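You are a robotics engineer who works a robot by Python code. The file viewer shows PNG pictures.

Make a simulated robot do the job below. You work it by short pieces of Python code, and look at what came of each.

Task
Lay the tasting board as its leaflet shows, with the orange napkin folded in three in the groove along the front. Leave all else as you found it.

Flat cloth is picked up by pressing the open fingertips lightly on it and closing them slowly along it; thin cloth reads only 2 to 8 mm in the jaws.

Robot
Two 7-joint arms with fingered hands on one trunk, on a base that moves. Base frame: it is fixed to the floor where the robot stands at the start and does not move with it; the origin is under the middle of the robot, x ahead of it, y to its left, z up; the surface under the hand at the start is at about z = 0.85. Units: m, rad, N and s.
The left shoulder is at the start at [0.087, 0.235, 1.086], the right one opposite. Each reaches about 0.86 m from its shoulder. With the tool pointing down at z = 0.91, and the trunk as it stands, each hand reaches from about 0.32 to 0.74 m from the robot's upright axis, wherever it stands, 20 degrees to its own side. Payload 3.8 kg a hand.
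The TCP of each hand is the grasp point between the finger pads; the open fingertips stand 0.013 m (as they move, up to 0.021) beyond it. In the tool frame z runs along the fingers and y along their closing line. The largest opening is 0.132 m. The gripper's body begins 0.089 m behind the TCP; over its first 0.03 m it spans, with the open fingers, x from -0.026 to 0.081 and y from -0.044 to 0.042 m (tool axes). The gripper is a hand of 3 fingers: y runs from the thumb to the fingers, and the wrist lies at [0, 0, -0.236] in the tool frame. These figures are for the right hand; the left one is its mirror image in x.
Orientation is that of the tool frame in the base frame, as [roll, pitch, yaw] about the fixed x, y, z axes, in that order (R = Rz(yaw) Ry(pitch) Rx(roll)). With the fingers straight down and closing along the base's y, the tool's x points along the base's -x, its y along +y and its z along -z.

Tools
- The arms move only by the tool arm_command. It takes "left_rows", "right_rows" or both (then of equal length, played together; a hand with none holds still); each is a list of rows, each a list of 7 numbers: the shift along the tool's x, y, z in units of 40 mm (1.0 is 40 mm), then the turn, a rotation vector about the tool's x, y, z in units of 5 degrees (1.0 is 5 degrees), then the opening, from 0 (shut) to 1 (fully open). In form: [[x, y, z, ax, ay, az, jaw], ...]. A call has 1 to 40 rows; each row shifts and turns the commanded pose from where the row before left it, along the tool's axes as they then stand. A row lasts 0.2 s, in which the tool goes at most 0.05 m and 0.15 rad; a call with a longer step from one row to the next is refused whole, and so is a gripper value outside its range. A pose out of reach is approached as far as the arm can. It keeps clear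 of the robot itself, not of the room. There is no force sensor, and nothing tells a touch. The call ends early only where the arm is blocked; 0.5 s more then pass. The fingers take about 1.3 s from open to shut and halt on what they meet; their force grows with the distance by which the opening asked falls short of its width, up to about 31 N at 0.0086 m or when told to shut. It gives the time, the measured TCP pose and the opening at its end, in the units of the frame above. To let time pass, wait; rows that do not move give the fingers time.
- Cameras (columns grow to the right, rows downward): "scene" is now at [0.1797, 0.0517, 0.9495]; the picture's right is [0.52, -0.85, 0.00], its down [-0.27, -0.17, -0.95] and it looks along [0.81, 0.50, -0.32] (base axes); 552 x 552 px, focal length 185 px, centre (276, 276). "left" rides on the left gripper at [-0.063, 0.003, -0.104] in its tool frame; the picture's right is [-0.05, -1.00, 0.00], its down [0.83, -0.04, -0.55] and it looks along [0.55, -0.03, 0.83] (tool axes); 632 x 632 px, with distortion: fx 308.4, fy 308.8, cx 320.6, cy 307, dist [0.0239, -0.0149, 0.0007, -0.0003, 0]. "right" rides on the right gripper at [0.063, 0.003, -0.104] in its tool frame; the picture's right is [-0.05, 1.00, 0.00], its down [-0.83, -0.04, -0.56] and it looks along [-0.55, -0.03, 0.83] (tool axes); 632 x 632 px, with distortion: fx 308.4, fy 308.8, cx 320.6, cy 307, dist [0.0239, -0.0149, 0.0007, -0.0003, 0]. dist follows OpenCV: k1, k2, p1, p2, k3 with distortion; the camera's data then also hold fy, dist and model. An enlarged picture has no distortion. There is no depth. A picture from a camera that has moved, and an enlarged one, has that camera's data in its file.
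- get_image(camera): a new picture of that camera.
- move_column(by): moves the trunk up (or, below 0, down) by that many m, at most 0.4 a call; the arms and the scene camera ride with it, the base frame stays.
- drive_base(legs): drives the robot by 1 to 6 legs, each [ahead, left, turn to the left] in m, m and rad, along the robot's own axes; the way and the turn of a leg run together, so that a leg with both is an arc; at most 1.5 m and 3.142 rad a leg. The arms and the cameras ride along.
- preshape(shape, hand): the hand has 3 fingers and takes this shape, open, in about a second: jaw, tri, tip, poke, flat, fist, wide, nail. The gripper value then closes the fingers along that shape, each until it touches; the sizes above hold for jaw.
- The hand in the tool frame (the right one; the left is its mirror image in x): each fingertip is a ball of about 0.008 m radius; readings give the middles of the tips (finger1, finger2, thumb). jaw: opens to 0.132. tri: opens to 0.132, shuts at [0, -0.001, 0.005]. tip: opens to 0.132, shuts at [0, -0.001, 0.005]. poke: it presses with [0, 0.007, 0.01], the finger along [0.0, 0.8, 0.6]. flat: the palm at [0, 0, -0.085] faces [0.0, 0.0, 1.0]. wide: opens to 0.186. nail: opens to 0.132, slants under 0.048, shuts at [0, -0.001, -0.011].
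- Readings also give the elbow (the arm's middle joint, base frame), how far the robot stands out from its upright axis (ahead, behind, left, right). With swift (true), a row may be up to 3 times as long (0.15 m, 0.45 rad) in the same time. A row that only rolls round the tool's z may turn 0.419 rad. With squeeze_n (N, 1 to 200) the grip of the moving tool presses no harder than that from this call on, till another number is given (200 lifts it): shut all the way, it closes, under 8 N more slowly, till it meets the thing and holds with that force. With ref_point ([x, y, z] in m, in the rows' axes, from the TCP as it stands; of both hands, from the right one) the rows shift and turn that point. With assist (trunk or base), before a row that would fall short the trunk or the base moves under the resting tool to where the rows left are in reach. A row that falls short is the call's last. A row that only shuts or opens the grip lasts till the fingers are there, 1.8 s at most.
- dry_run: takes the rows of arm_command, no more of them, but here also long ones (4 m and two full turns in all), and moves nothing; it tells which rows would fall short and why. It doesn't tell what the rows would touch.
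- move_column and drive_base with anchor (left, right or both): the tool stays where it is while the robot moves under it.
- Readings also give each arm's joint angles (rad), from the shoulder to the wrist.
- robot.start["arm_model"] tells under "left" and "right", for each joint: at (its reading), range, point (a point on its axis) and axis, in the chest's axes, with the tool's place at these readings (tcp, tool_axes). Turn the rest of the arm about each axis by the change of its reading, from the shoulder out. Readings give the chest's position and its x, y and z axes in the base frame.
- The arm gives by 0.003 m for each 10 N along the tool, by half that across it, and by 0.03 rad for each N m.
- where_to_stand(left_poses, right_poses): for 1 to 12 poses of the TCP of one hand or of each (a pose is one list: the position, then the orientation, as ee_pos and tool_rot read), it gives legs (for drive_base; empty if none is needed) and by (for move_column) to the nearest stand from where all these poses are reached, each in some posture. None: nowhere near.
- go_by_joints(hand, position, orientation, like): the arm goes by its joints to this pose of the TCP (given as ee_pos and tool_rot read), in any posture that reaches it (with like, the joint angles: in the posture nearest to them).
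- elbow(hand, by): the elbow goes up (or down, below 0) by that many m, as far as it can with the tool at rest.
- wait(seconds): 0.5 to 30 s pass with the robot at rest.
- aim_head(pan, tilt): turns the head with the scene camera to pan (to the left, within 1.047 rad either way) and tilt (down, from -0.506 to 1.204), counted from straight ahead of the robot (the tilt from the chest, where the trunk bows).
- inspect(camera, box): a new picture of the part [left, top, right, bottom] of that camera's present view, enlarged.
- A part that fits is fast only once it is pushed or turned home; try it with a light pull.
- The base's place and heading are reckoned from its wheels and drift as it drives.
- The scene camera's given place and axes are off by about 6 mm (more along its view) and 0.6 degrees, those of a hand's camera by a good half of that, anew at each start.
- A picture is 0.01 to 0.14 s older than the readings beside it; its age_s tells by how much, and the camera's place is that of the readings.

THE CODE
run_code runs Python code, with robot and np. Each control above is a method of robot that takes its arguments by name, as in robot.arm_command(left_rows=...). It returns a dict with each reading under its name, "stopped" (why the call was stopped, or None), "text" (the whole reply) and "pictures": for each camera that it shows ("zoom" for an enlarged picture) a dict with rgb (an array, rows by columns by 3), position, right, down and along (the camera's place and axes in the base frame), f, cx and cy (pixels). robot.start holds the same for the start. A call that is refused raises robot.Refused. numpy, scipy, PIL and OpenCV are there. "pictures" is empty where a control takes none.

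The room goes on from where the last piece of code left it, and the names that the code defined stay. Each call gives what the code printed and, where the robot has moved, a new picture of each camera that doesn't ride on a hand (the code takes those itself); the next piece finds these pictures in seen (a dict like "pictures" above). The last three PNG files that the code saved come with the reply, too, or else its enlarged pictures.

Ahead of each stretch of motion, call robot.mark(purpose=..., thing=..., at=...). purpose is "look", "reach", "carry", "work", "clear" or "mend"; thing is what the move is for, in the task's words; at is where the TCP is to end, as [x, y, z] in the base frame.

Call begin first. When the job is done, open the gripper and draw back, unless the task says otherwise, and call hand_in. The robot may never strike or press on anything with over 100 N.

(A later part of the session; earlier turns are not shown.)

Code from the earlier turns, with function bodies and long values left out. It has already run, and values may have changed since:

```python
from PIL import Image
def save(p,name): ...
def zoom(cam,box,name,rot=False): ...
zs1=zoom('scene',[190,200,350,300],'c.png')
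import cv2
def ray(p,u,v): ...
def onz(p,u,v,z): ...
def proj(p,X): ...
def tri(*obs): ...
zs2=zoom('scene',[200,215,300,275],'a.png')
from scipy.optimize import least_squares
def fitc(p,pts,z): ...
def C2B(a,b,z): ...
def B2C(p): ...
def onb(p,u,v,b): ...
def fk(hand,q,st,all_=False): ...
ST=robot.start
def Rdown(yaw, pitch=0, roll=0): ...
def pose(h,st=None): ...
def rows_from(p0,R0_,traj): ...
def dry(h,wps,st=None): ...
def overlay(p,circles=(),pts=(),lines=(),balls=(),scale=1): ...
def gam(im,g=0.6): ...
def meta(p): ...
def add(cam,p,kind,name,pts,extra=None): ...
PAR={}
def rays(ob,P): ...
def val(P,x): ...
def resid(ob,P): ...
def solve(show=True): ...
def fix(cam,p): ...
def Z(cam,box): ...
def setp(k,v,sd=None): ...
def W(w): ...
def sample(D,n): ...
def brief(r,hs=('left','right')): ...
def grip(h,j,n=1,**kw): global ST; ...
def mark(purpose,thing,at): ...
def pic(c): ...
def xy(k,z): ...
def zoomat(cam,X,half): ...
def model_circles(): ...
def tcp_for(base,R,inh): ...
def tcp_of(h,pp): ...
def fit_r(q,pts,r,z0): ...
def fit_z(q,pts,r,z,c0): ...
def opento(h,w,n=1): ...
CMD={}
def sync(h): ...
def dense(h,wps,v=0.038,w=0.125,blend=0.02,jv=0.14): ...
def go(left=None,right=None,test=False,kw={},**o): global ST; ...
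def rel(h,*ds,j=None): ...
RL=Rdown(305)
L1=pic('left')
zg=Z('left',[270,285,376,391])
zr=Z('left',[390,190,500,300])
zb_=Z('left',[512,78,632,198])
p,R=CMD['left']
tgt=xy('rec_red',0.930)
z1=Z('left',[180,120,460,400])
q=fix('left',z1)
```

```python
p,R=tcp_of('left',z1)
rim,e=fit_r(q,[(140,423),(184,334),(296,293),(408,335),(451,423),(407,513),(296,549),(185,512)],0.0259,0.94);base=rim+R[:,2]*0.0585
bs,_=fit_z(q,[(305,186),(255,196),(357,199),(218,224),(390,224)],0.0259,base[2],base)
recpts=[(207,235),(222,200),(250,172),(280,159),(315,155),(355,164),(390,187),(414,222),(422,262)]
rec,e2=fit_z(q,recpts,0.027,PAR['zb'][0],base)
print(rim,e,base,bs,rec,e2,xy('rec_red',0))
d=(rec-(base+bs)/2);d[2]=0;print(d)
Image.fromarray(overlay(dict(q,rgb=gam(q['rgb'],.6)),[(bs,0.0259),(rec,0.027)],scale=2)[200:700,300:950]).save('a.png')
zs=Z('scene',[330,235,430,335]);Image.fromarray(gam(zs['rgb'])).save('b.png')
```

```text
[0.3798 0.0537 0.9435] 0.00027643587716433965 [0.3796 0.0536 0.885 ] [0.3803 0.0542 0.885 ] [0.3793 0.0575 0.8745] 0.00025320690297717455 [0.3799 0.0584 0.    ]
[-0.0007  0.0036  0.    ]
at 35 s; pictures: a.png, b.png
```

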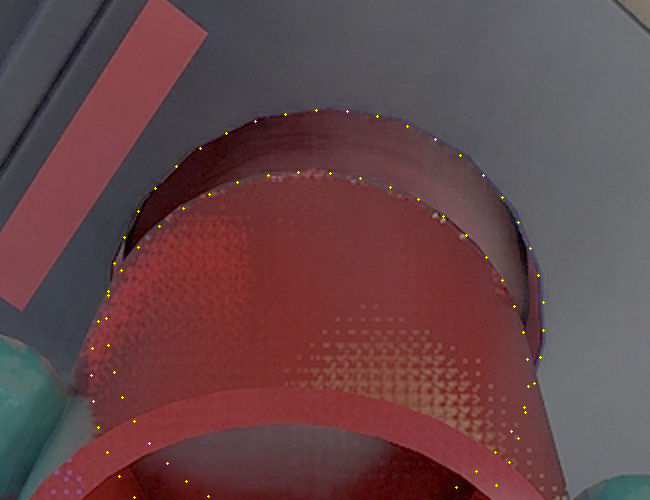

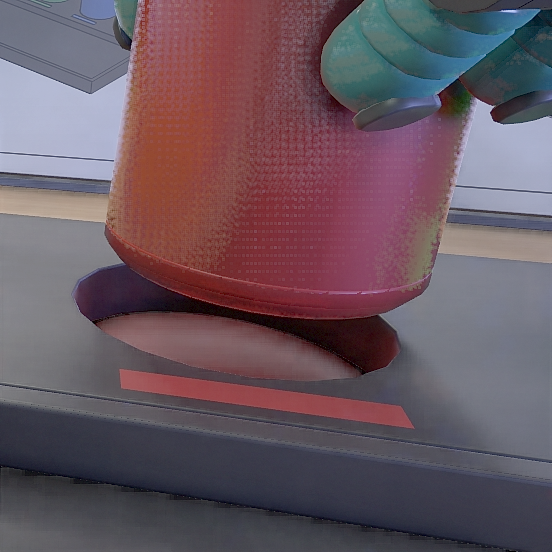

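```python
add('left',z1,'circ','rec_red',recpts,('rr','zb'));add('left',z1,'pt','b_fl_top',[(595,225)],'zb')
d=np.array([-0.0007,0.0033,0])
go(left=rel('left',d+[0,0,-0.004],d+[0,0,-0.023]),v=0.007,blend=0.002)
z1=Z('left',[180,120,460,400]);Image.fromarray(gam(z1['rgb'])).save('a.png');print(tcp_of('left',z1)[0])
zs=Z('scene',[330,200,552,340]);Image.fromarray(gam(zs['rgb'])).save('b.png')
```

```text
left B [0.3802 0.0624 0.9086] C [ 0.3847 -0.0214  0.9086] rpy [179.7   0.1 -55.3] w 0.0433 q [ 2.    0.94 -1.21  2.16 -1.4   1.6   2.49] elb [0.45  0.27  1.136]
t 35.8 stopped None chest [0.0396, 0.0002, 1.0799]
 off left [0.001  0.0007 0.0016]
[0.3777 0.0615 0.9099]
at 36 s; pictures: scene, a.png, b.png
```

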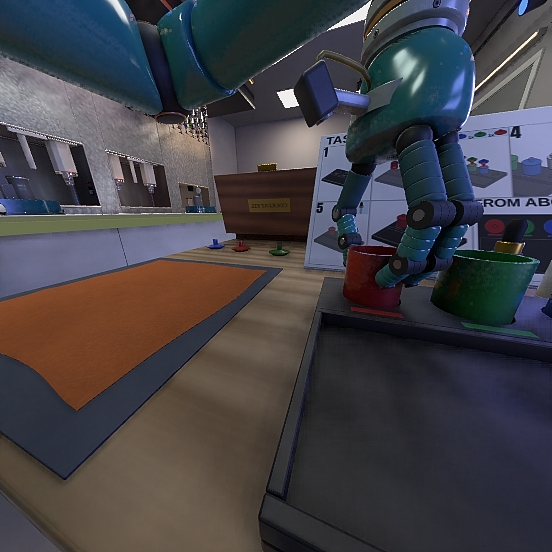

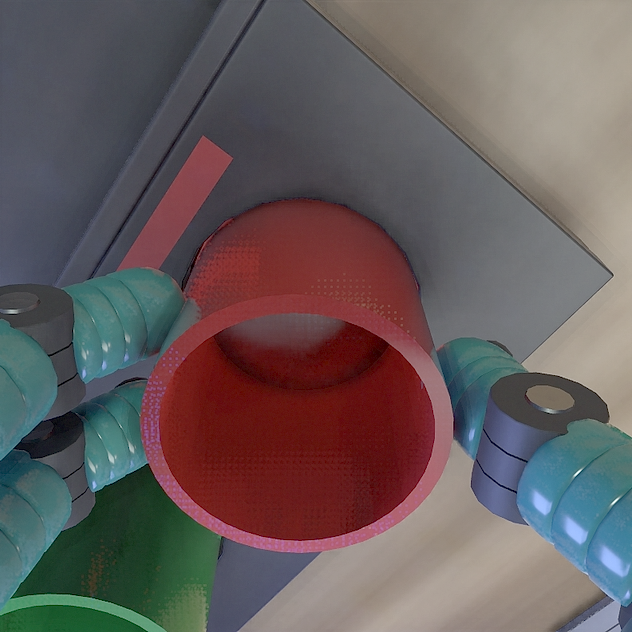

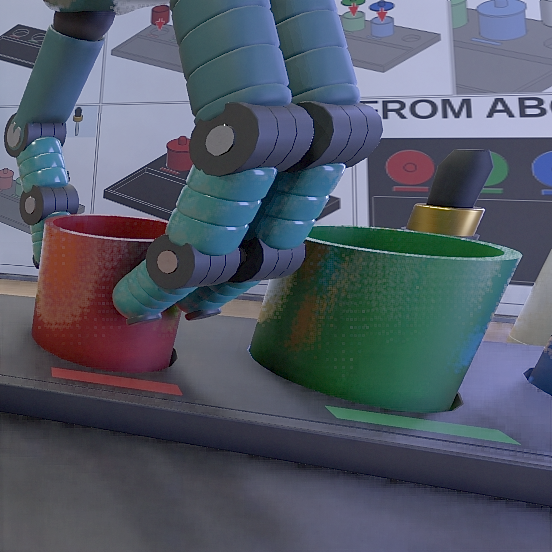

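```python
solve(['cam_l','lid'])
q=fix('left',L1)
print('table far edge',B2C(onz(q,400,385,0.852)),B2C(onz(q,600,243,0.852)),'kit foot',B2C(onz(q,371,472,0.86)),B2C(onz(q,600,335,0.86)))
qs=fix('scene',zs1)
for b in (0.44,0.48,0.52): print(b,onb(qs,81,15,b),onb(qs,123,215,b))
b0=B2C(onz(q,371,472,0.86))[1];print(onb(q,371,530,b0))
RK=Rdown(270)
def knob_tcp(k,z,R): return xy(k,z)-R@np.array([0,0.0025,0])
go(left=[(CMD['left'][0]+[0,0,0.06],RL),(C2B(0.47,0.16,0.98),Rdown(290)),(knob_tcp('lid_blue',0.95,RK),RK),(knob_tcp('lid_blue',0.8775,RK),RK),(xy('rec_blue',0.97),RK),(xy('rec_blue',0.935),RK)],test=True,v=0.06)
```

```text
rms 0.5533909189124343
cam_left [ 0.0013  0.0005 -0.0065 -0.0029  0.0063  0.0017] +- [0.6 0.6 0.9 2.2 2.2 1.6]
lid_green [0.5951 0.2946] +- [0.5 0.4]
lid_red [0.584  0.4182] +- [0.4 0.3]
lid_blue [0.5732 0.5134] +- [0.5 0.4]
table far edge [0.7491 0.1552 0.852 ] [0.7554 0.3567 0.852 ] kit foot [0.8282 0.025  0.86  ] [0.8337 0.3133 0.86  ]
0.44 [0.7845 0.44   1.0777] [0.8239 0.44   0.8812]
0.48 [0.8402 0.48   1.0889] [0.8832 0.48   0.8742]
0.52 [0.8959 0.52   1.1002] [0.9426 0.52   0.8672]
[0.8154 0.025  0.9268]
24 rows every row is in reach
left fingertips at the last pose, as now bent (base frame): [[0.384, -0.092, 0.931], [0.387, -0.116, 0.931], [0.445, -0.091, 0.932]]
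at 36 s; pictures: scene
```

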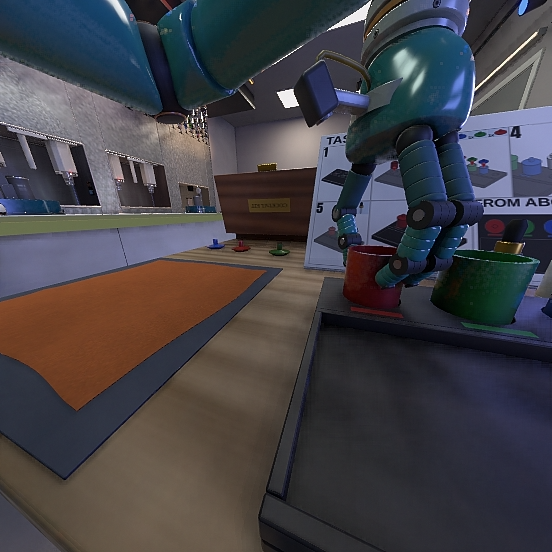

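```python
p,R=CMD['left']
mark('clear','red cup',p+[0,0,0.06])
opento('left',0.062)
mark('reach','blue lid',knob_tcp('lid_blue',0.8775,RK))
go(left=[(p+[0,0,0.06],RL,W(0.064)),(C2B(0.47,0.16,0.98),Rdown(290),W(0.05)),(knob_tcp('lid_blue',0.945,RK),RK,W(0.032)),(knob_tcp('lid_blue',0.91,RK),RK)],v=0.04,blend=0.018)
def lidcirc(k): return [(xy(k,PAR['zl'][0]),PAR['rl'][0]),(xy(k,PAR['zk1'][0]),PAR['rk'][0])]
z1=Z('left',[200,150,440,390]);q=fix('left',z1)
Image.fromarray(overlay(dict(q,rgb=gam(q['rgb'],.7)),lidcirc('lid_blue'))).save('a.png');print(tcp_of('left',z1)[0])
zs=Z('scene',[170,170,290,290]);Image.fromarray(gam(zs['rgb'])).save('b.png')
```

```text
left B [0.3793 0.0626 0.9074] C [ 0.3839 -0.021   0.9074] rpy [179.7   0.2 -55.3] w 0.0618 q [ 2.    0.94 -1.21  2.16 -1.4   1.6   2.5 ] elb [0.449 0.269 1.129]
t 36.9 stopped None chest [0.0397, 0.0003, 1.0798]
[[-0.0111, 0.0384, 0.0054], [0.0125, 0.0392, 0.005], [-0.0002, -0.0402, 0.0039]]
left B [0.5752 0.5143 0.91  ] C [0.6729 0.3776 0.91  ] rpy [-180.    -0.1  -89.8] w 0.0337 q [ 1.69  1.43 -1.07  1.04 -1.52  1.67  0.25] elb [0.38  0.423 1.115]
t 40.8 stopped None chest [0.0397, 0.0003, 1.0794]
 off left [-0.0004  0.0004  0.    ]
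[0.573  0.5146 0.9099]
at 41 s; pictures: scene, a.png, b.png
```

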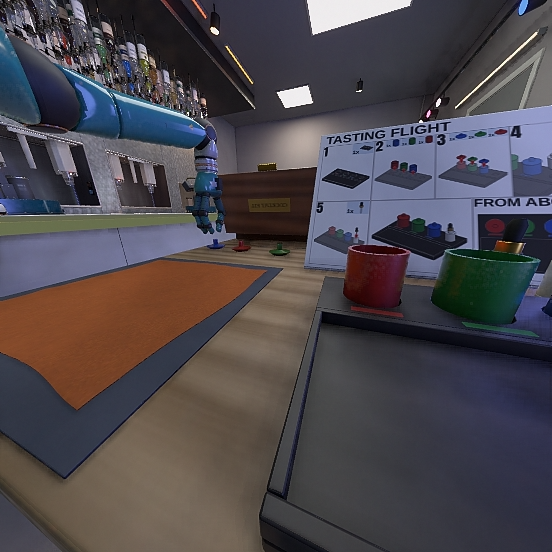

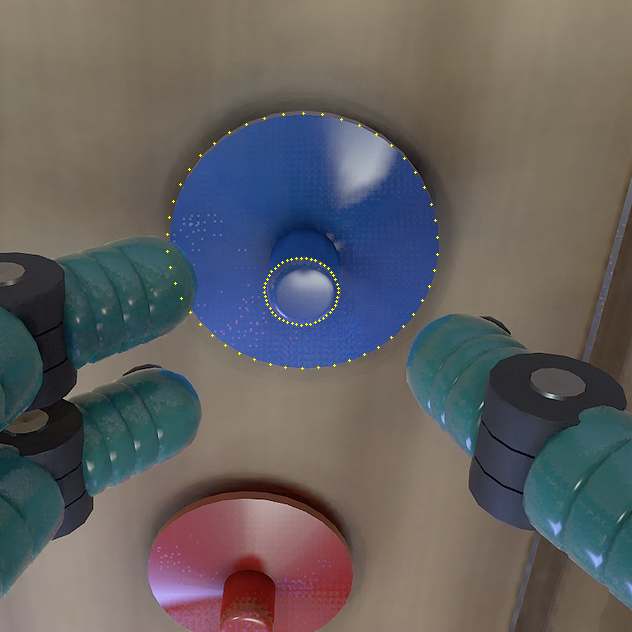

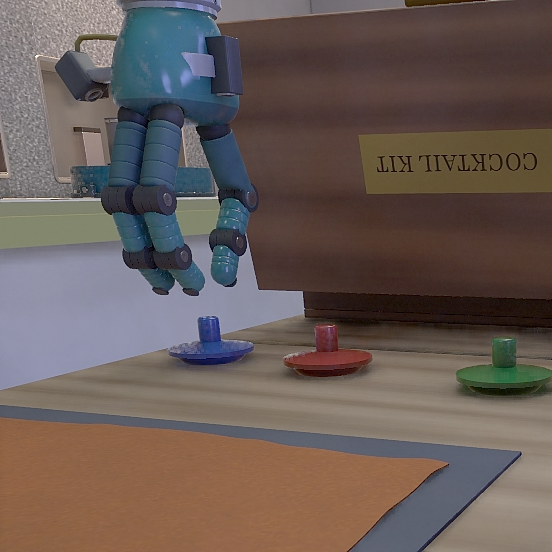

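```python
go(left=[(knob_tcp('lid_blue',0.8775,RK),RK,W(0.028))],v=0.016,blend=0.008)
grip('left',0.0,squeeze_n=6)
z1=Z('left',[200,190,440,430]);q=fix('left',z1)
Image.fromarray(overlay(dict(q,rgb=gam(q['rgb'],.7)),lidcirc('lid_blue'))).save('a.png');print(tcp_of('left',z1)[0])
zs=Z('scene',[170,190,262,282]);Image.fromarray(gam(zs['rgb'])).save('b.png')
```

```text
left B [0.5764 0.5151 0.8785] C [0.6742 0.3781 0.8785] rpy [-179.9   -0.1  -89.8] w 0.0289 q [ 1.64  1.42 -1.11  1.06 -1.49  1.59  0.26] elb [0.377 0.426 1.108]
t 42.1 stopped None chest [0.0406, -0.0002, 1.0814]
 off left [0.0008 0.0012 0.001 ]
left B [0.5764 0.5152 0.8786] C [0.6742 0.3782 0.8786] rpy [-179.9   -0.1  -89.7] w 0.0066 q [ 1.64  1.42 -1.11  1.06 -1.49  1.59  0.26] elb [0.377 0.426 1.108]
t 43.6 stopped None chest [0.0405, -0.0002, 1.0814]
[[-0.0116, 0.0082, 0.0061], [0.0119, 0.0153, 0.0053], [-0.0005, -0.0119, 0.0034]]
[0.5742 0.5141 0.8773]
at 44 s; pictures: scene, a.png, b.png
```

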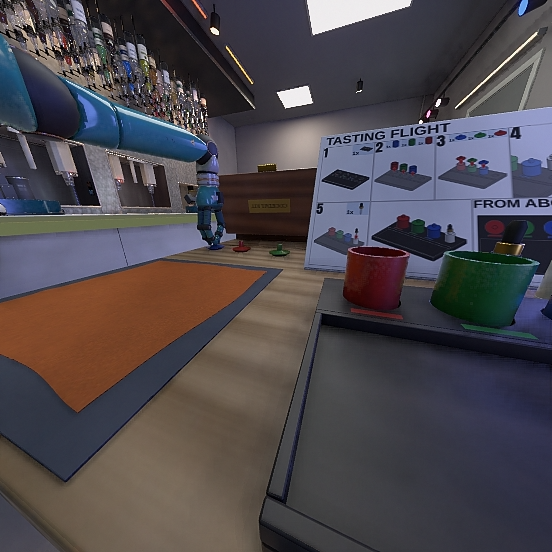

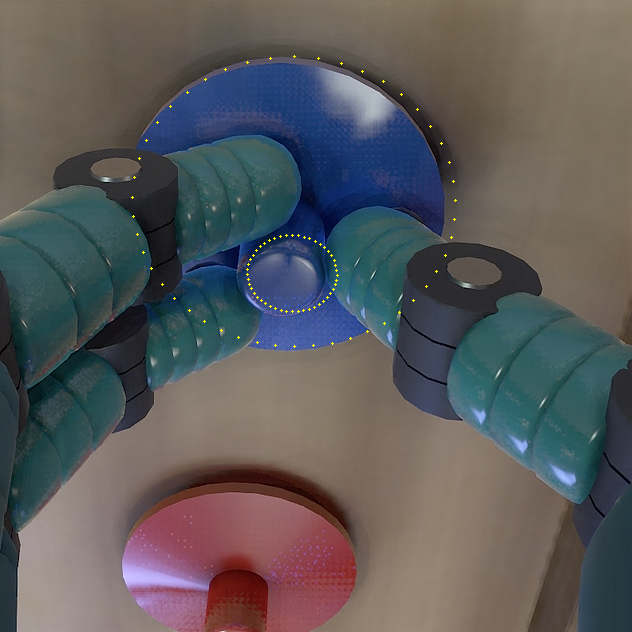

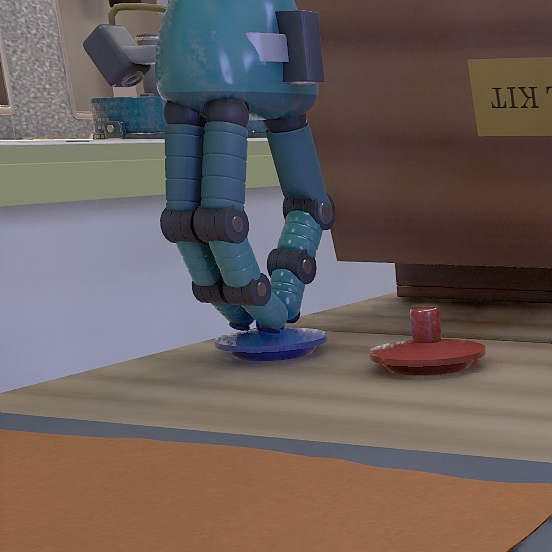

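```python
q=fix('left',z1);p,R=tcp_of('left',z1)
c,e=fit_z(q,[(138,143),(200,82),(285,61),(380,83),(432,145),(446,215),(290,350),(350,340)],0.028,PAR['zl'][0],p);inh=R.T@(c-p);print(c,e,inh)
p=CMD['left'][0]
tgt=xy('rec_blue',0.957)-RK@np.array([inh[0],inh[1],0])
mark('carry','blue lid',tgt-[0,0,0.015])
go(left=[(p+[0,0,0.05],RK),(C2B(0.46,0.17,0.985),RK),(C2B(0.385,-0.05,0.985),RK),(tgt+[0,0,0.022],RK),(tgt,RK)],v=0.034,blend=0.016)
z1=Z('left',[200,190,440,430]);q=fix('left',z1)
ZR=0.9212
def rimcirc(k): return [(xy(k,ZR),0.0259),(xy(k,ZR),0.0229)]
Image.fromarray(overlay(dict(q,rgb=gam(q['rgb'],.7)),rimcirc('rec_blue'))).save('a.png');print(tcp_of('left',z1)[0])
save(pic('left'),'b.png');save(pic('right'),'c.png')
```

```text
[0.5722 0.5124 0.8596] 0.000762157124266867 [0.0011 0.0023 0.0178]
left B [ 0.4161 -0.0954  0.957 ] C [ 0.3856 -0.1832  0.957 ] rpy [-179.9   -0.1  -89.8] w 0.0056 q [ 2.19  0.46 -1.21  1.59 -1.39  1.68  1.84] elb [0.435 0.107 1.158]
t 49.1 stopped None chest [0.0405, -0.0002, 1.0814]
 off left [-0.0003  0.0011  0.    ]
[ 0.414  -0.096   0.9567]
at 49 s; pictures: scene, a.png, b.png, c.png
```

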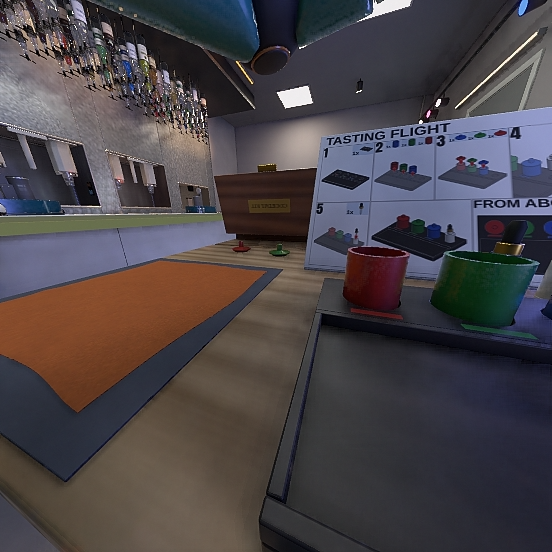

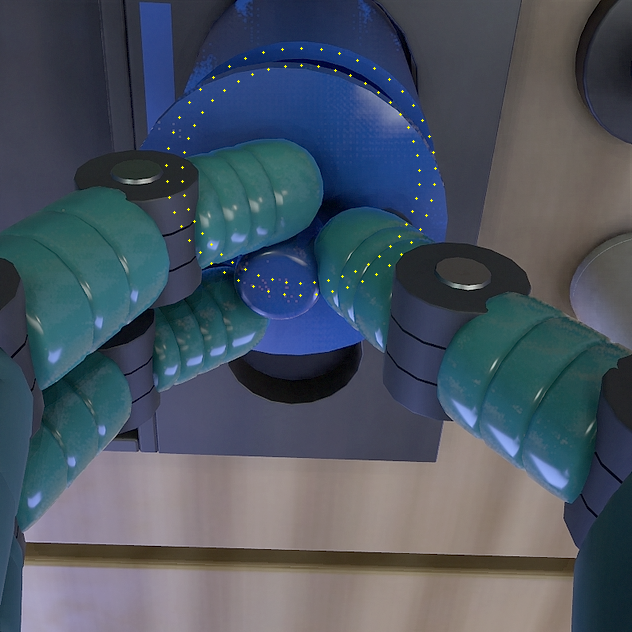

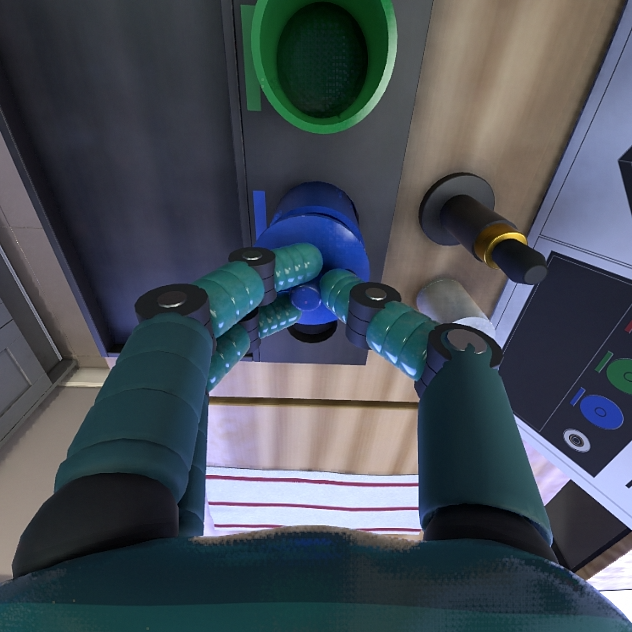

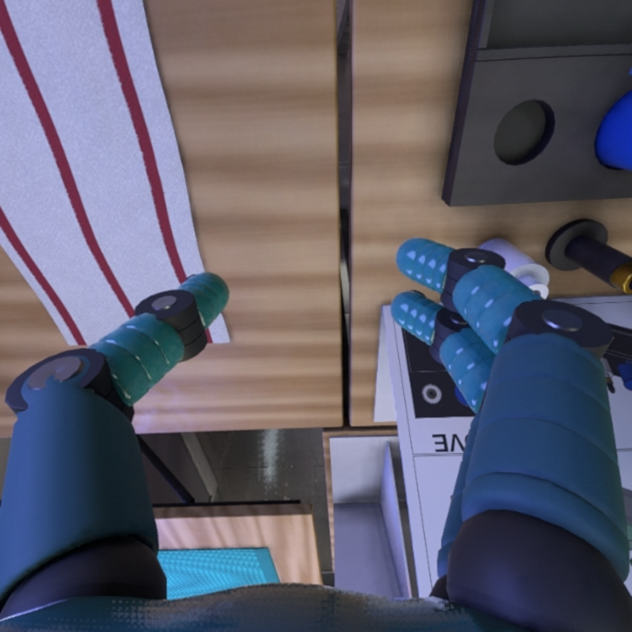

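```python
z2=Z('left',[245,185,380,320]);q2=fix('left',z2)
Image.fromarray(cv2.resize(gam(z2['rgb'],.6),None,fx=1.5,fy=1.5,interpolation=cv2.INTER_CUBIC)).save('a.png')
z3=Z('left',[240,0,410,170]);save(z3,'b.png')
print(ST['left_fingertips'])
```

```text
[[-0.012, 0.0061, 0.0037], [0.0115, 0.013, 0.0057], [0.0005, -0.0094, 0.003]]
at 49 s; pictures: a.png, b.png
```

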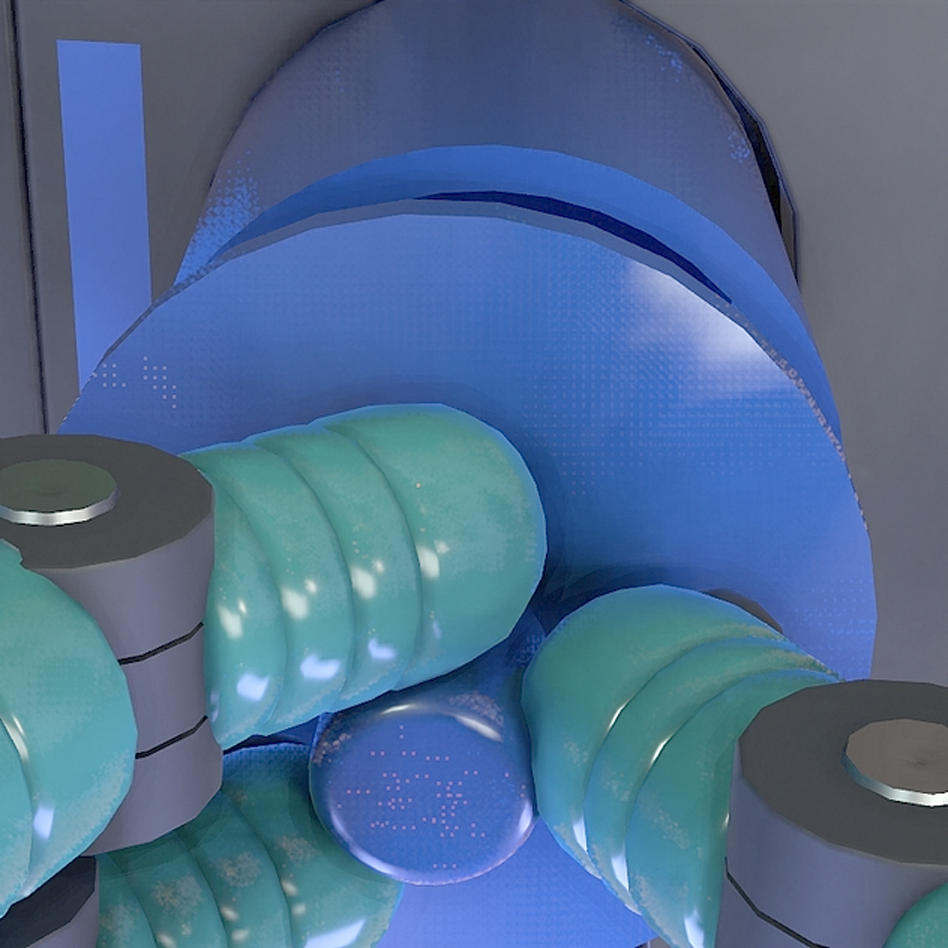

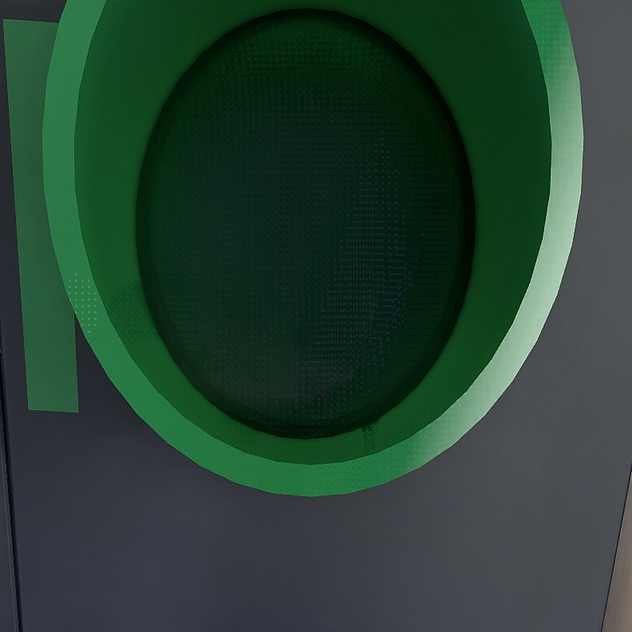

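```python
S15=lambda pts:[((u+0.5)/1.5-0.5,(v+0.5)/1.5-0.5) for u,v in pts]
g,e=fit_r(fix('left',z3),[(42,150),(56,15),(70,300),(150,425),(310,497),(465,420),(555,270),(583,135),(572,20)],0.0259,0.92);print('green rim',g,e)
def fit3(q,pts,r,c0):
    def f(x):
        n=np.array([x[3],x[4],1.]);n/=np.linalg.norm(n);out=[]
        for u,v in pts:
            o,d=ray(q,u,v);X=o+d*((x[:3]-o)@n)/(d@n);out.append(np.linalg.norm(X-x[:3])-r)
        return np.r_[np.array(out)/0.0002,x[3:]/0.05]
    s=least_squares(f,np.r_[c0,0,0],x_scale=[.001]*3+[.02]*2);return s.x,np.abs(s.fun[:-2]).max()*.0002
p,R=tcp_of('left',z2)
lp=S15([(58,432),(110,355),(200,280),(300,235),(420,213),(520,221),(640,262),(750,335),(830,440),(870,545),(876,620)])
lid,e=fit_z(q2,lp,0.028,p[2]-0.0178,p);print('lid',lid,e,R.T@(lid-p))
print(fit_r(q2,lp,0.028,0.94))
print('lid full',fit3(q,[(139,152),(200,88),(282,67),(370,84),(430,145),(447,220),(295,354),(350,346),(258,350)],0.028,lid))
rp=S15([(215,255),(300,192),(400,155),(485,145),(580,158),(690,205),(770,275),(825,375)])
rim,e=fit_z(q2,rp,0.0259,g[2],p);print('rim',rim,e,fit_r(q2,rp,0.0259,0.92))
print('knob top',fit_z(q2,S15([(309,775),(335,845),(425,885),(505,858),(535,795)]),0.0069,lid[2]+0.018,p))
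print(rim-lid)
```

```text
green rim [ 0.3959 -0.0177  0.9222] 0.0006079901770161128
lid [ 0.4121 -0.0987  0.9389] 0.000221439176513457 [0.0022 0.0025 0.0178]
(array([ 0.4121, -0.0986,  0.9395]), np.float64(0.00017678397384133723))
lid full (array([ 0.4125, -0.0985,  0.9387, -0.0262,  0.0169]), np.float64(0.00042112923748764333))
rim [ 0.414  -0.0968  0.9222] 0.00012235704138678985 (array([ 0.4141, -0.097 ,  0.9213]), np.float64(7.73134459604273e-05))
knob top (array([ 0.4113, -0.0995,  0.9569]), np.float64(0.0002606650897141582))
[ 0.0019  0.002  -0.0167]
at 49 s; pictures: none, as the robot has not moved
```

```python
d=np.array([0.0015,0.0015,0])
go(left=rel('left',d+[0,0,-0.004],d+[0,0,-0.0158]),v=0.006,blend=0.002)
z1=Z('left',[200,190,440,430]);q=fix('left',z1);Image.fromarray(gam(z1['rgb'],.7)).save('a.png');print(tcp_of('left',z1)[0]);print(ST['left_fingertips'])
```

```text
left B [ 0.4177 -0.0932  0.9424] C [ 0.3876 -0.1814  0.9424] rpy [-179.9   -0.2  -89.8] w 0.0057 q [ 2.16  0.47 -1.23  1.6  -1.41  1.66  1.84] elb [0.437 0.11  1.147]
t 50.3 stopped None chest [0.0405, -0.0002, 1.0815]
 off left [-0.0002  0.0018  0.0012]
[ 0.4165 -0.0934  0.9423]
[[-0.012, 0.0061, 0.0037], [0.0115, 0.013, 0.0057], [0.0005, -0.0094, 0.003]]
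at 50 s; pictures: scene, a.png
```

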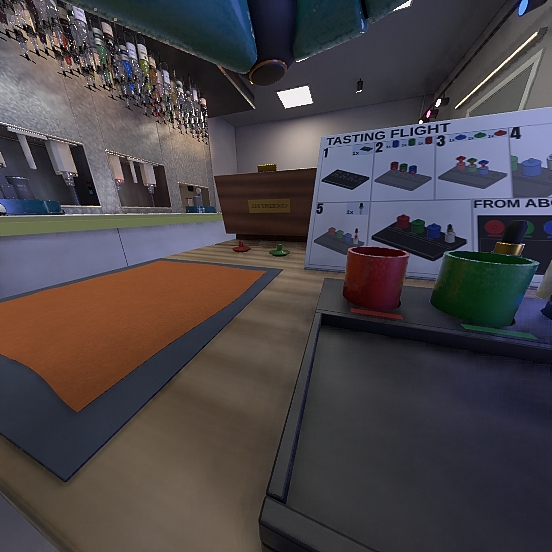

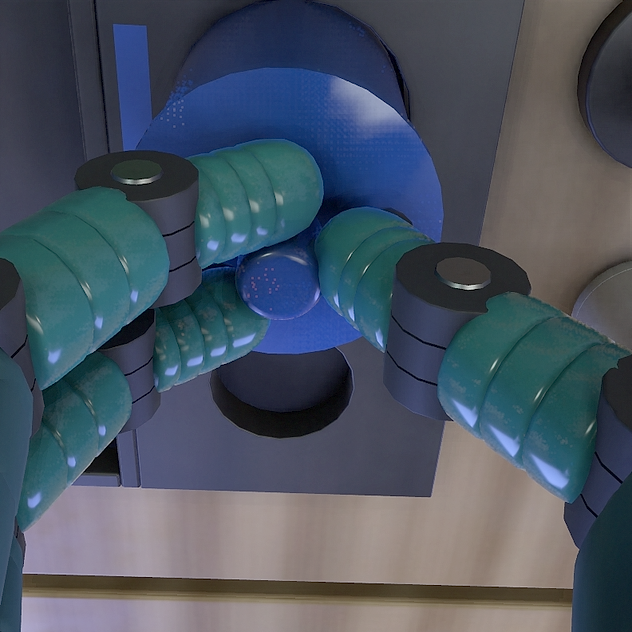

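```python
mark('look','blue lid',CMD['left'][0])
r=robot.aim_head(pan=-0.05,tilt=0.321);ST=r
zs=zoomat('scene',xy('rec_blue',0.915),48);Image.fromarray(cv2.resize(gam(zs['rgb'],.6),None,fx=1.5,fy=1.5,interpolation=cv2.INTER_CUBIC)).save('a.png');print(meta(zs))
```

```text
{'position': array([ 0.1944, -0.0048,  0.9524]), 'right': array([-0.0489, -0.9988,  0.    ]), 'down': array([-0.3151,  0.0154, -0.9489]), 'along': array([ 0.9478, -0.0464, -0.3155]), 'f': 1063.7, 'cx': -103.5, 'cy': 431.2, 'age_s': 0.111}
at 52 s; pictures: scene, a.png
```

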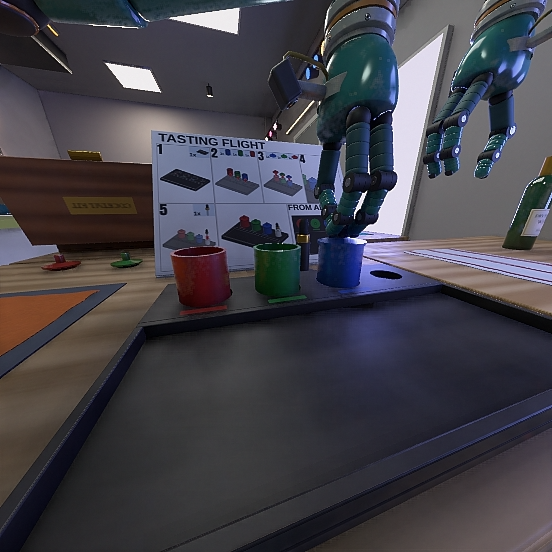

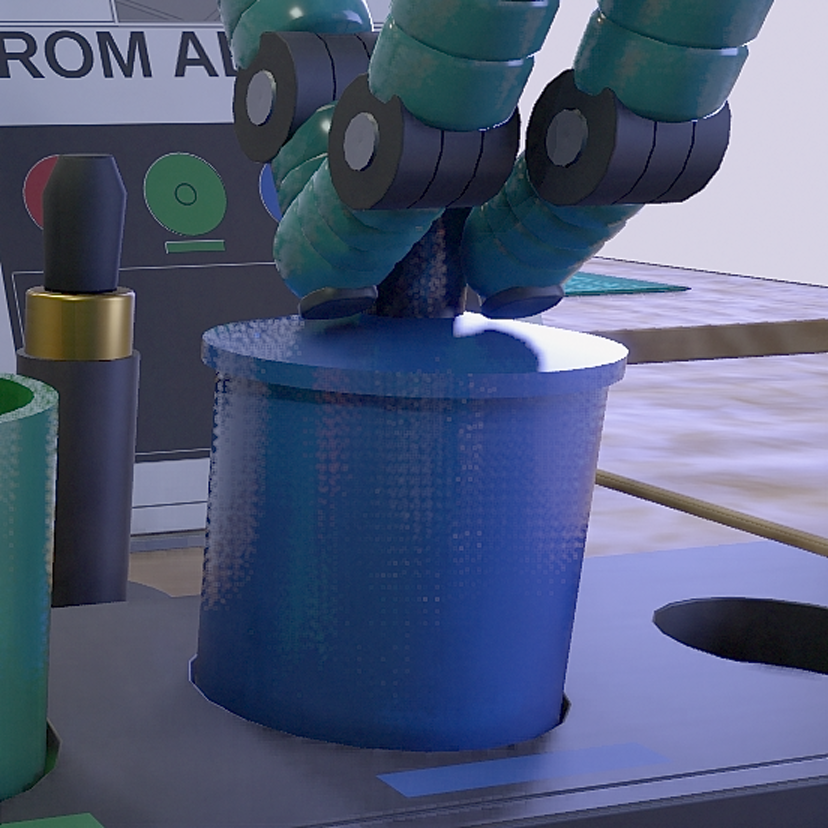

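```python
p,R=CMD['left']
mark('clear','blue lid',p+[0,0,0.04])
opento('left',0.028)
mark('reach','green lid',knob_tcp('lid_green',0.8775,RK))
go(left=[(p+[0,0,0.043],RK,W(0.03)),(C2B(0.42,0.04,0.985),RK),(C2B(0.52,0.165,0.975),RK),(knob_tcp('lid_green',0.94,RK),RK),(knob_tcp('lid_green',0.905,RK),RK)],v=0.04,blend=0.018)
z1=Z('left',[200,150,440,390]);q=fix('left',z1)
Image.fromarray(overlay(dict(q,rgb=gam(q['rgb'],.7)),lidcirc('lid_green'))).save('a.png');print(tcp_of('left',z1)[0])
```

```text
left B [ 0.4189 -0.0929  0.9421] C [ 0.3889 -0.1814  0.9421] rpy [-179.9   -0.1  -89.8] w 0.0288 q [ 2.16  0.47 -1.23  1.6  -1.41  1.66  1.84] elb [0.438 0.11  1.15 ]
t 53.0 stopped None chest [0.0406, -0.0002, 1.0814]
[[-0.0122, 0.0219, 0.0047], [0.0127, 0.0228, 0.0053], [-0.0003, -0.0234, 0.0035]]
left B [0.5987 0.295  0.9045] C [0.6484 0.1584 0.9045] rpy [-180.    -0.1  -89.8] w 0.0303 q [ 1.83  1.19 -1.14  1.37 -1.52  1.67  0.82] elb [0.422 0.357 1.106]
t 57.0 stopped None chest [0.0392, 0.0001, 1.0789]
 off left [ 0.0011 -0.0001 -0.0005]
[0.5958 0.296  0.9047]
at 57 s; pictures: scene, a.png
```

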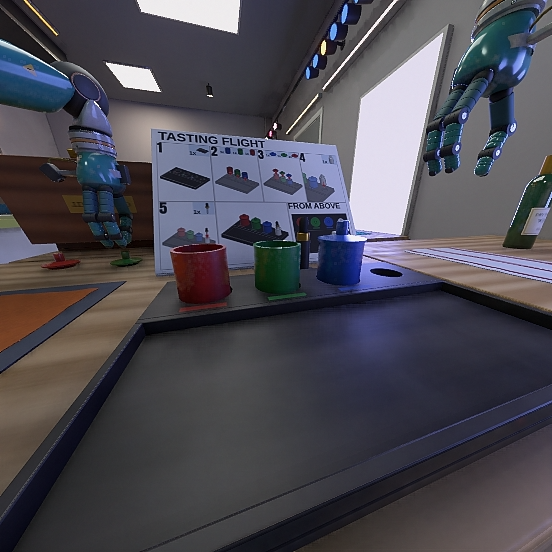

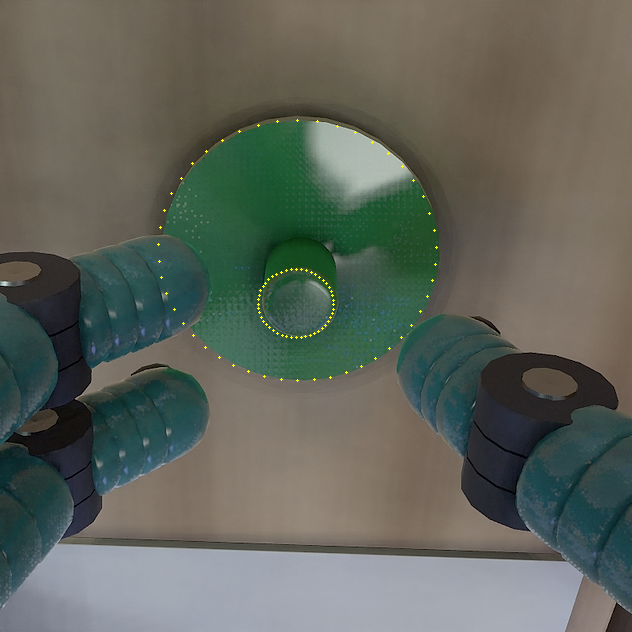

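```python
go(left=[(knob_tcp('lid_green',0.8772,RK)+C2B(-0.0005,-0.001,0),RK,W(0.028))],v=0.016,blend=0.008)
r=grip('left',0.0,squeeze_n=6)
assert 0.003<r['left_gripper_width']<0.014
p=CMD['left'][0]
tgt=np.r_[g[:2],0.957]-RK@np.array([0.0005,0.0035,0])+[0.0008,-0.001,0]
mark('carry','green lid',tgt-[0,0,0.015])
go(left=[(p+[0,0,0.05],RK),(C2B(0.50,0.165,0.975),RK),(C2B(0.40,0.02,0.985),RK),(tgt+[0,0,0.022],RK),(tgt,RK)],v=0.034,blend=0.016)
print(ST['left_fingertips'])
z2=Z('left',[235,185,395,345]);q2=fix('left',z2)
Image.fromarray(cv2.resize(gam(z2['rgb'],.6),None,fx=1.5,fy=1.5,interpolation=cv2.INTER_CUBIC)).save('a.png')
zs=zoomat('scene',xy('rec_green',0.925),48);Image.fromarray(gam(zs['rgb'],.6)).save('b.png')
z3=Z('left',[240,0,410,170]);save(z3,'c.png')
```

```text
left B [0.5994 0.294  0.8774] C [0.6488 0.1573 0.8774] rpy [-179.9   -0.1  -89.8] w 0.0296 q [ 1.78  1.18 -1.15  1.38 -1.54  1.62  0.83] elb [0.424 0.356 1.098]
t 58.4 stopped None chest [0.0392, 0.0002, 1.0789]
 off left [ 0.0021 -0.      0.0002]
left B [0.5993 0.2942 0.8775] C [0.6488 0.1575 0.8775] rpy [-179.9   -0.1  -89.7] w 0.0049 q [ 1.78  1.18 -1.15  1.38 -1.54  1.62  0.83] elb [0.424 0.356 1.098]
t 59.9 stopped None chest [0.0392, 0.0002, 1.0789]
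[[-0.0121, 0.0085, 0.0054], [0.0125, 0.0085, 0.0051], [0.0002, -0.013, 0.0037]]
left B [ 0.4006 -0.017   0.9563] C [ 0.3874 -0.1033  0.9563] rpy [-179.9    0.1  -90.1] w 0.0046 q [ 2.11  0.7  -1.16  1.87 -1.35  1.7   1.88] elb [0.451 0.187 1.148]
t 64.1 stopped None chest [0.0388, 0.001, 1.0818]
 off left [ 0.0006  0.0005 -0.0007]
[[-0.0127, 0.0091, 0.0047], [0.0125, 0.0085, 0.0051], [0.0004, -0.0118, 0.0041]]
at 64 s; pictures: scene, a.png, b.png, c.png
```

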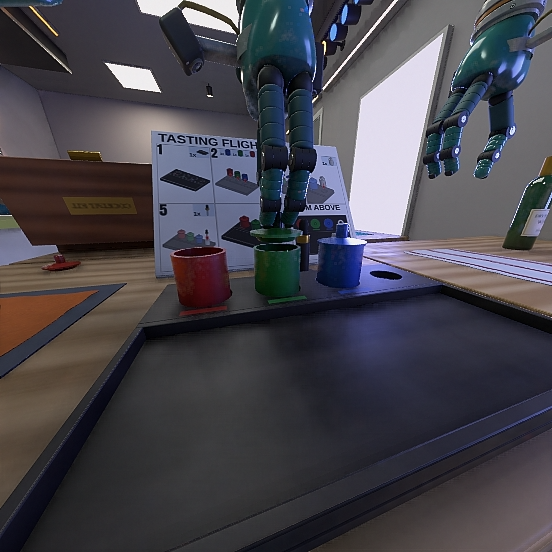

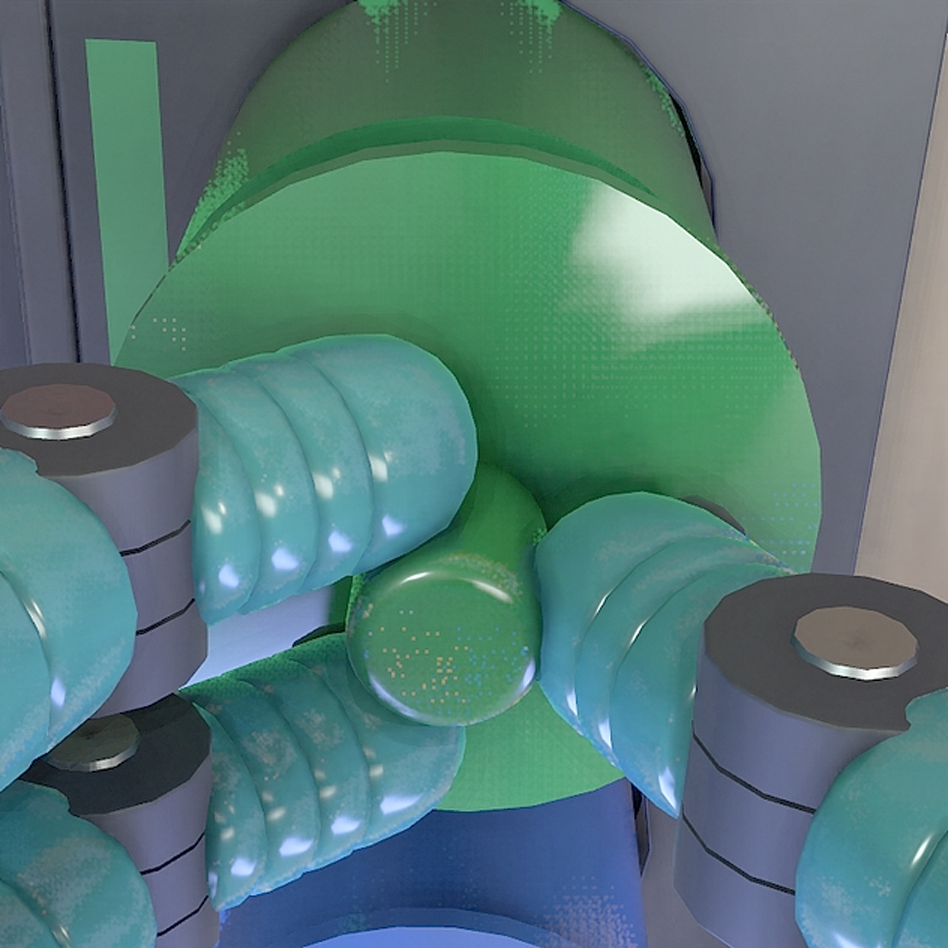

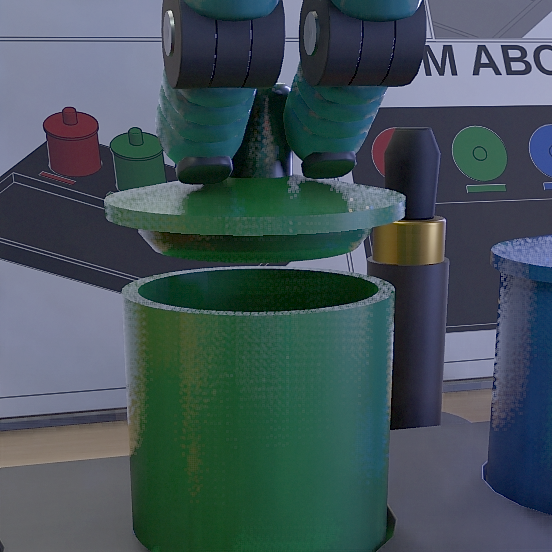

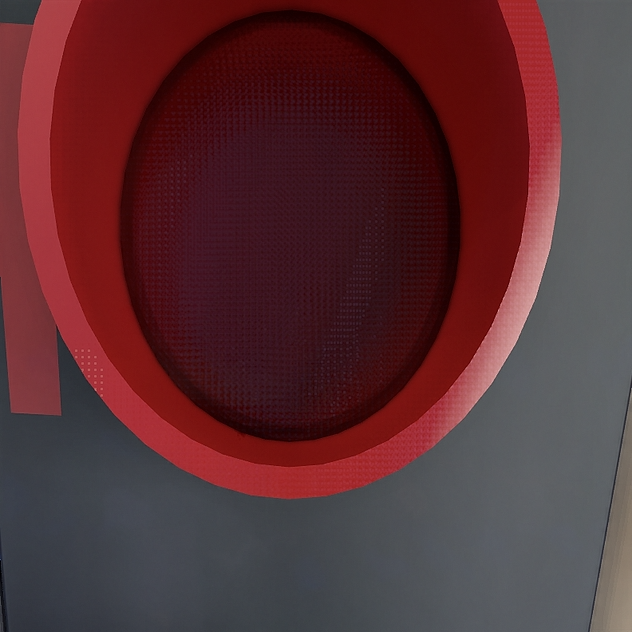

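```python
gr,e=fit_r(fix('left',z3),[(18,150),(32,15),(48,300),(132,425),(292,499),(447,420),(535,270),(562,135),(548,20)],0.0259,0.92);print('red rim',gr,e)
p,R=tcp_of('left',z2)
lid,e=fit_r(q2,S15([(112,360),(175,272),(280,188),(380,157),(460,152),(560,168),(670,217),(765,312),(812,415),(822,490),(480,811),(590,792)]),0.028,0.94);print('lid',lid,e,R.T@(lid-p))
rim,e=fit_z(q2,S15([(230,200),(290,155),(370,123),(450,114),(530,124),(600,152),(660,197)]),0.0259,0.9217,p);print('rim',rim,e)
d=rim-lid;print(d);d[2]=0
assert np.linalg.norm(d)<0.003
go(left=rel('left',d+[0,0,-0.004],d+[0,0,-0.0158]),v=0.006,blend=0.002)
zs=zoomat('scene',xy('rec_green',0.92),48);Image.fromarray(gam(zs['rgb'],.6)).save('b.png')
```

```text
red rim [0.379  0.0601 0.9214] 0.0006978360596339613
lid [ 0.3974 -0.0178  0.9391] 0.00028594723818642365 [-0.0003  0.0011  0.0162]
rim [ 0.3968 -0.0181  0.9217] 0.00018590915817869036
[-0.0006 -0.0003 -0.0174]
left B [ 0.3996 -0.0167  0.9438] C [ 0.3865 -0.1028  0.9438] rpy [-179.9    0.1  -90.1] w 0.0046 q [ 2.09  0.69 -1.18  1.89 -1.38  1.68  1.89] elb [0.452 0.185 1.144]
t 65.3 stopped None chest [0.0386, 0.001, 1.0819]
 off left [0.0003 0.0011 0.0026]
at 65 s; pictures: scene, b.png
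```

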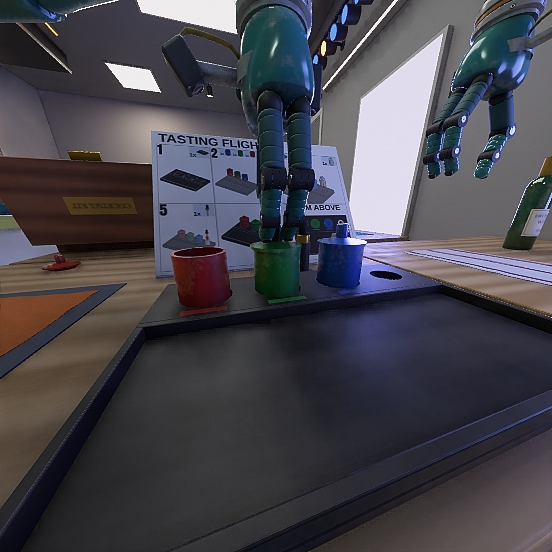

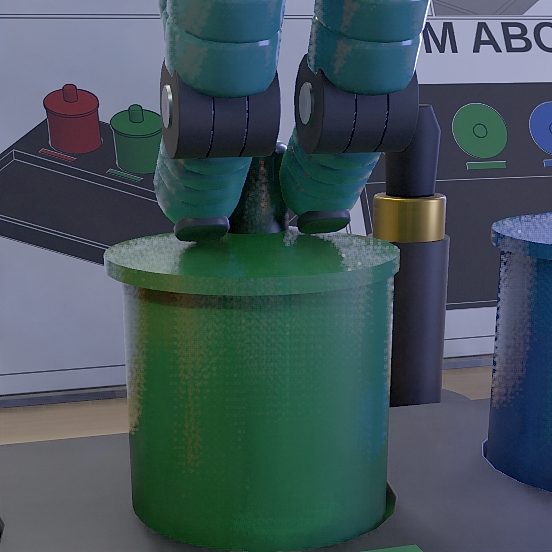

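```python
p,R=CMD['left']
mark('clear','green lid',p+[0,0,0.04])
opento('left',0.028)
mark('reach','red lid',knob_tcp('lid_red',0.8775,RK))
go(left=[(p+[0,0,0.043],RK,W(0.03)),(C2B(0.48,0.15,0.98),RK),(knob_tcp('lid_red',0.94,RK),RK),(knob_tcp('lid_red',0.905,RK),RK)],v=0.04,blend=0.018)
z1=Z('left',[200,150,440,390]);q=fix('left',z1)
Image.fromarray(overlay(dict(q,rgb=gam(q['rgb'],.7)),lidcirc('lid_red'))).save('a.png');print(tcp_of('left',z1)[0])
```

```text
left B [ 0.3999 -0.016   0.9408] C [ 0.387  -0.1022  0.9408] rpy [180.    0.1 -90.1] w 0.028 q [ 2.09  0.69 -1.18  1.89 -1.38  1.67  1.89] elb [0.453 0.184 1.142]
t 66.8 stopped None chest [0.0387, 0.001, 1.0819]
[[-0.0123, 0.0234, 0.0059], [0.0125, 0.0223, 0.0057], [-0.0009, -0.0228, 0.0038]]
left B [0.5862 0.4198 0.9041] C [0.6632 0.283  0.9041] rpy [180.    0.1 -90.1] w 0.0278 q [ 1.72  1.36 -1.09  1.25 -1.52  1.66  0.52] elb [0.392 0.405 1.11 ]
t 70.4 stopped None chest [0.0391, -0.0002, 1.08]
 off left [-0.0003  0.0011 -0.0009]
[0.5846 0.4204 0.9038]
at 70 s; pictures: scene, a.png
```

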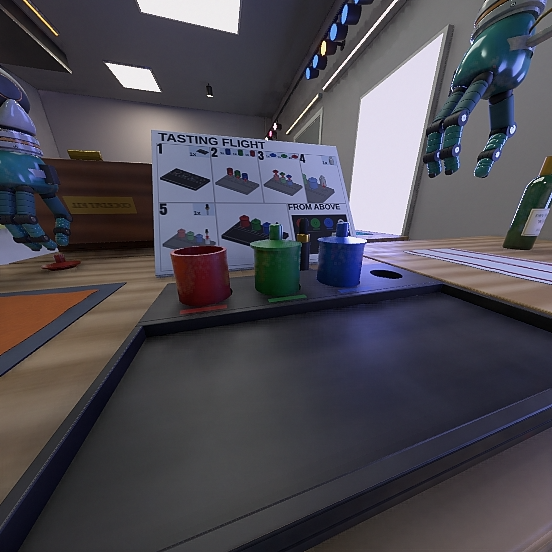

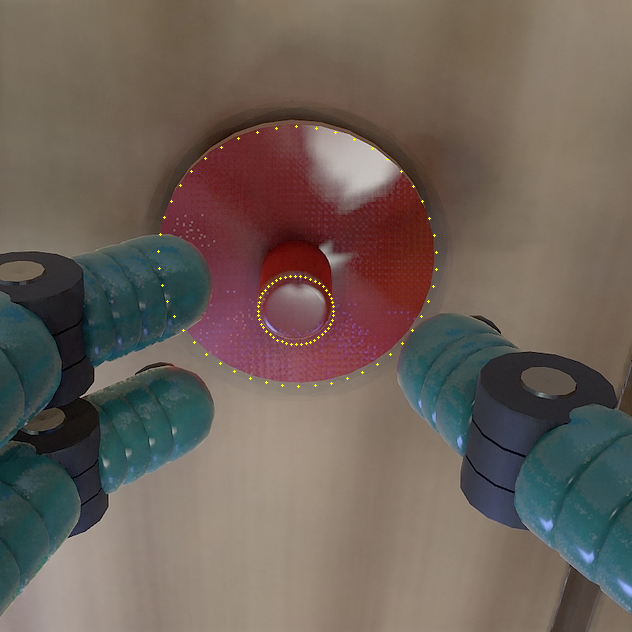

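```python
go(left=[(knob_tcp('lid_red',0.8774,RK)+C2B(-0.0005,-0.0012,0),RK,W(0.028))],v=0.016,blend=0.008)
r=grip('left',0.0,squeeze_n=6)
assert 0.003<r['left_gripper_width']<0.014
p=CMD['left'][0]
tgt=np.r_[gr[:2],0.957]+(np.array([0.3994,-0.0178,0])-[0.3968,-0.0181,0])
mark('carry','red lid',tgt-[0,0,0.015])
go(left=[(p+[0,0,0.05],RK),(C2B(0.48,0.16,0.975),RK),(tgt+[0,0,0.022],RK),(tgt,RK)],v=0.034,blend=0.016)
print(ST['left_fingertips'])
z2=Z('left',[235,185,395,345]);q2=fix('left',z2)
Image.fromarray(cv2.resize(gam(z2['rgb'],.6),None,fx=1.5,fy=1.5,interpolation=cv2.INTER_CUBIC)).save('a.png')
zs=zoomat('scene',xy('rec_red',0.925),48);Image.fromarray(gam(zs['rgb'],.6)).save('b.png')
```

```text
left B [0.5868 0.4181 0.8789] C [0.6634 0.2812 0.8789] rpy [-179.9    0.1  -90.1] w 0.0278 q [ 1.68  1.35 -1.1   1.26 -1.52  1.61  0.53] elb [0.391 0.407 1.105]
t 71.6 stopped None chest [0.0391, -0.0002, 1.08]
 off left [0.0006 0.0007 0.0015]
left B [0.5867 0.4184 0.8791] C [0.6634 0.2815 0.8791] rpy [-179.9    0.1  -90.1] w 0.0023 q [ 1.68  1.35 -1.1   1.26 -1.52  1.61  0.53] elb [0.393 0.409 1.1  ]
t 73.3 stopped None chest [0.039, -0.0002, 1.08]
[[-0.0125, 0.008, 0.0049], [0.0125, 0.0102, 0.0056], [0.0, -0.0115, 0.0053]]
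Traceback (most recent call last):
  File "code43", line 4, in <module>
    assert 0.003<r['left_gripper_width']<0.014
           ^^^^^^^^^^^^^^^^^^^^^^^^^^^^^^^^^^^
AssertionError
at 73 s; pictures: scene
```

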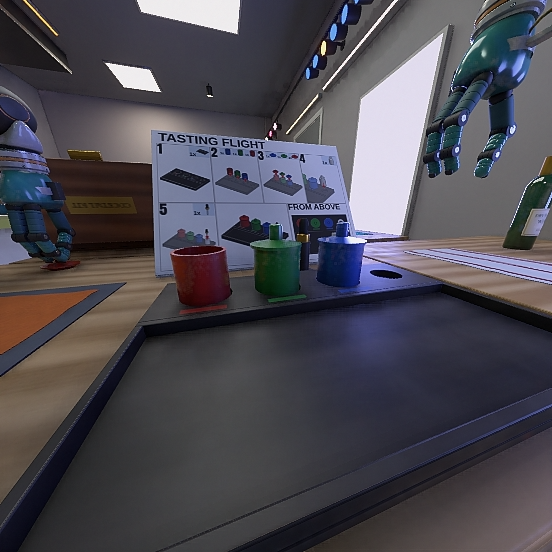

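```python
z2=Z('left',[235,185,395,345]);Image.fromarray(gam(z2['rgb'],.6)).save('a.png')
zs=Z('scene',[10,200,102,292]);Image.fromarray(gam(zs['rgb'],.6)).save('b.png')
```

```text
at 73 s; pictures: a.png, b.png
```

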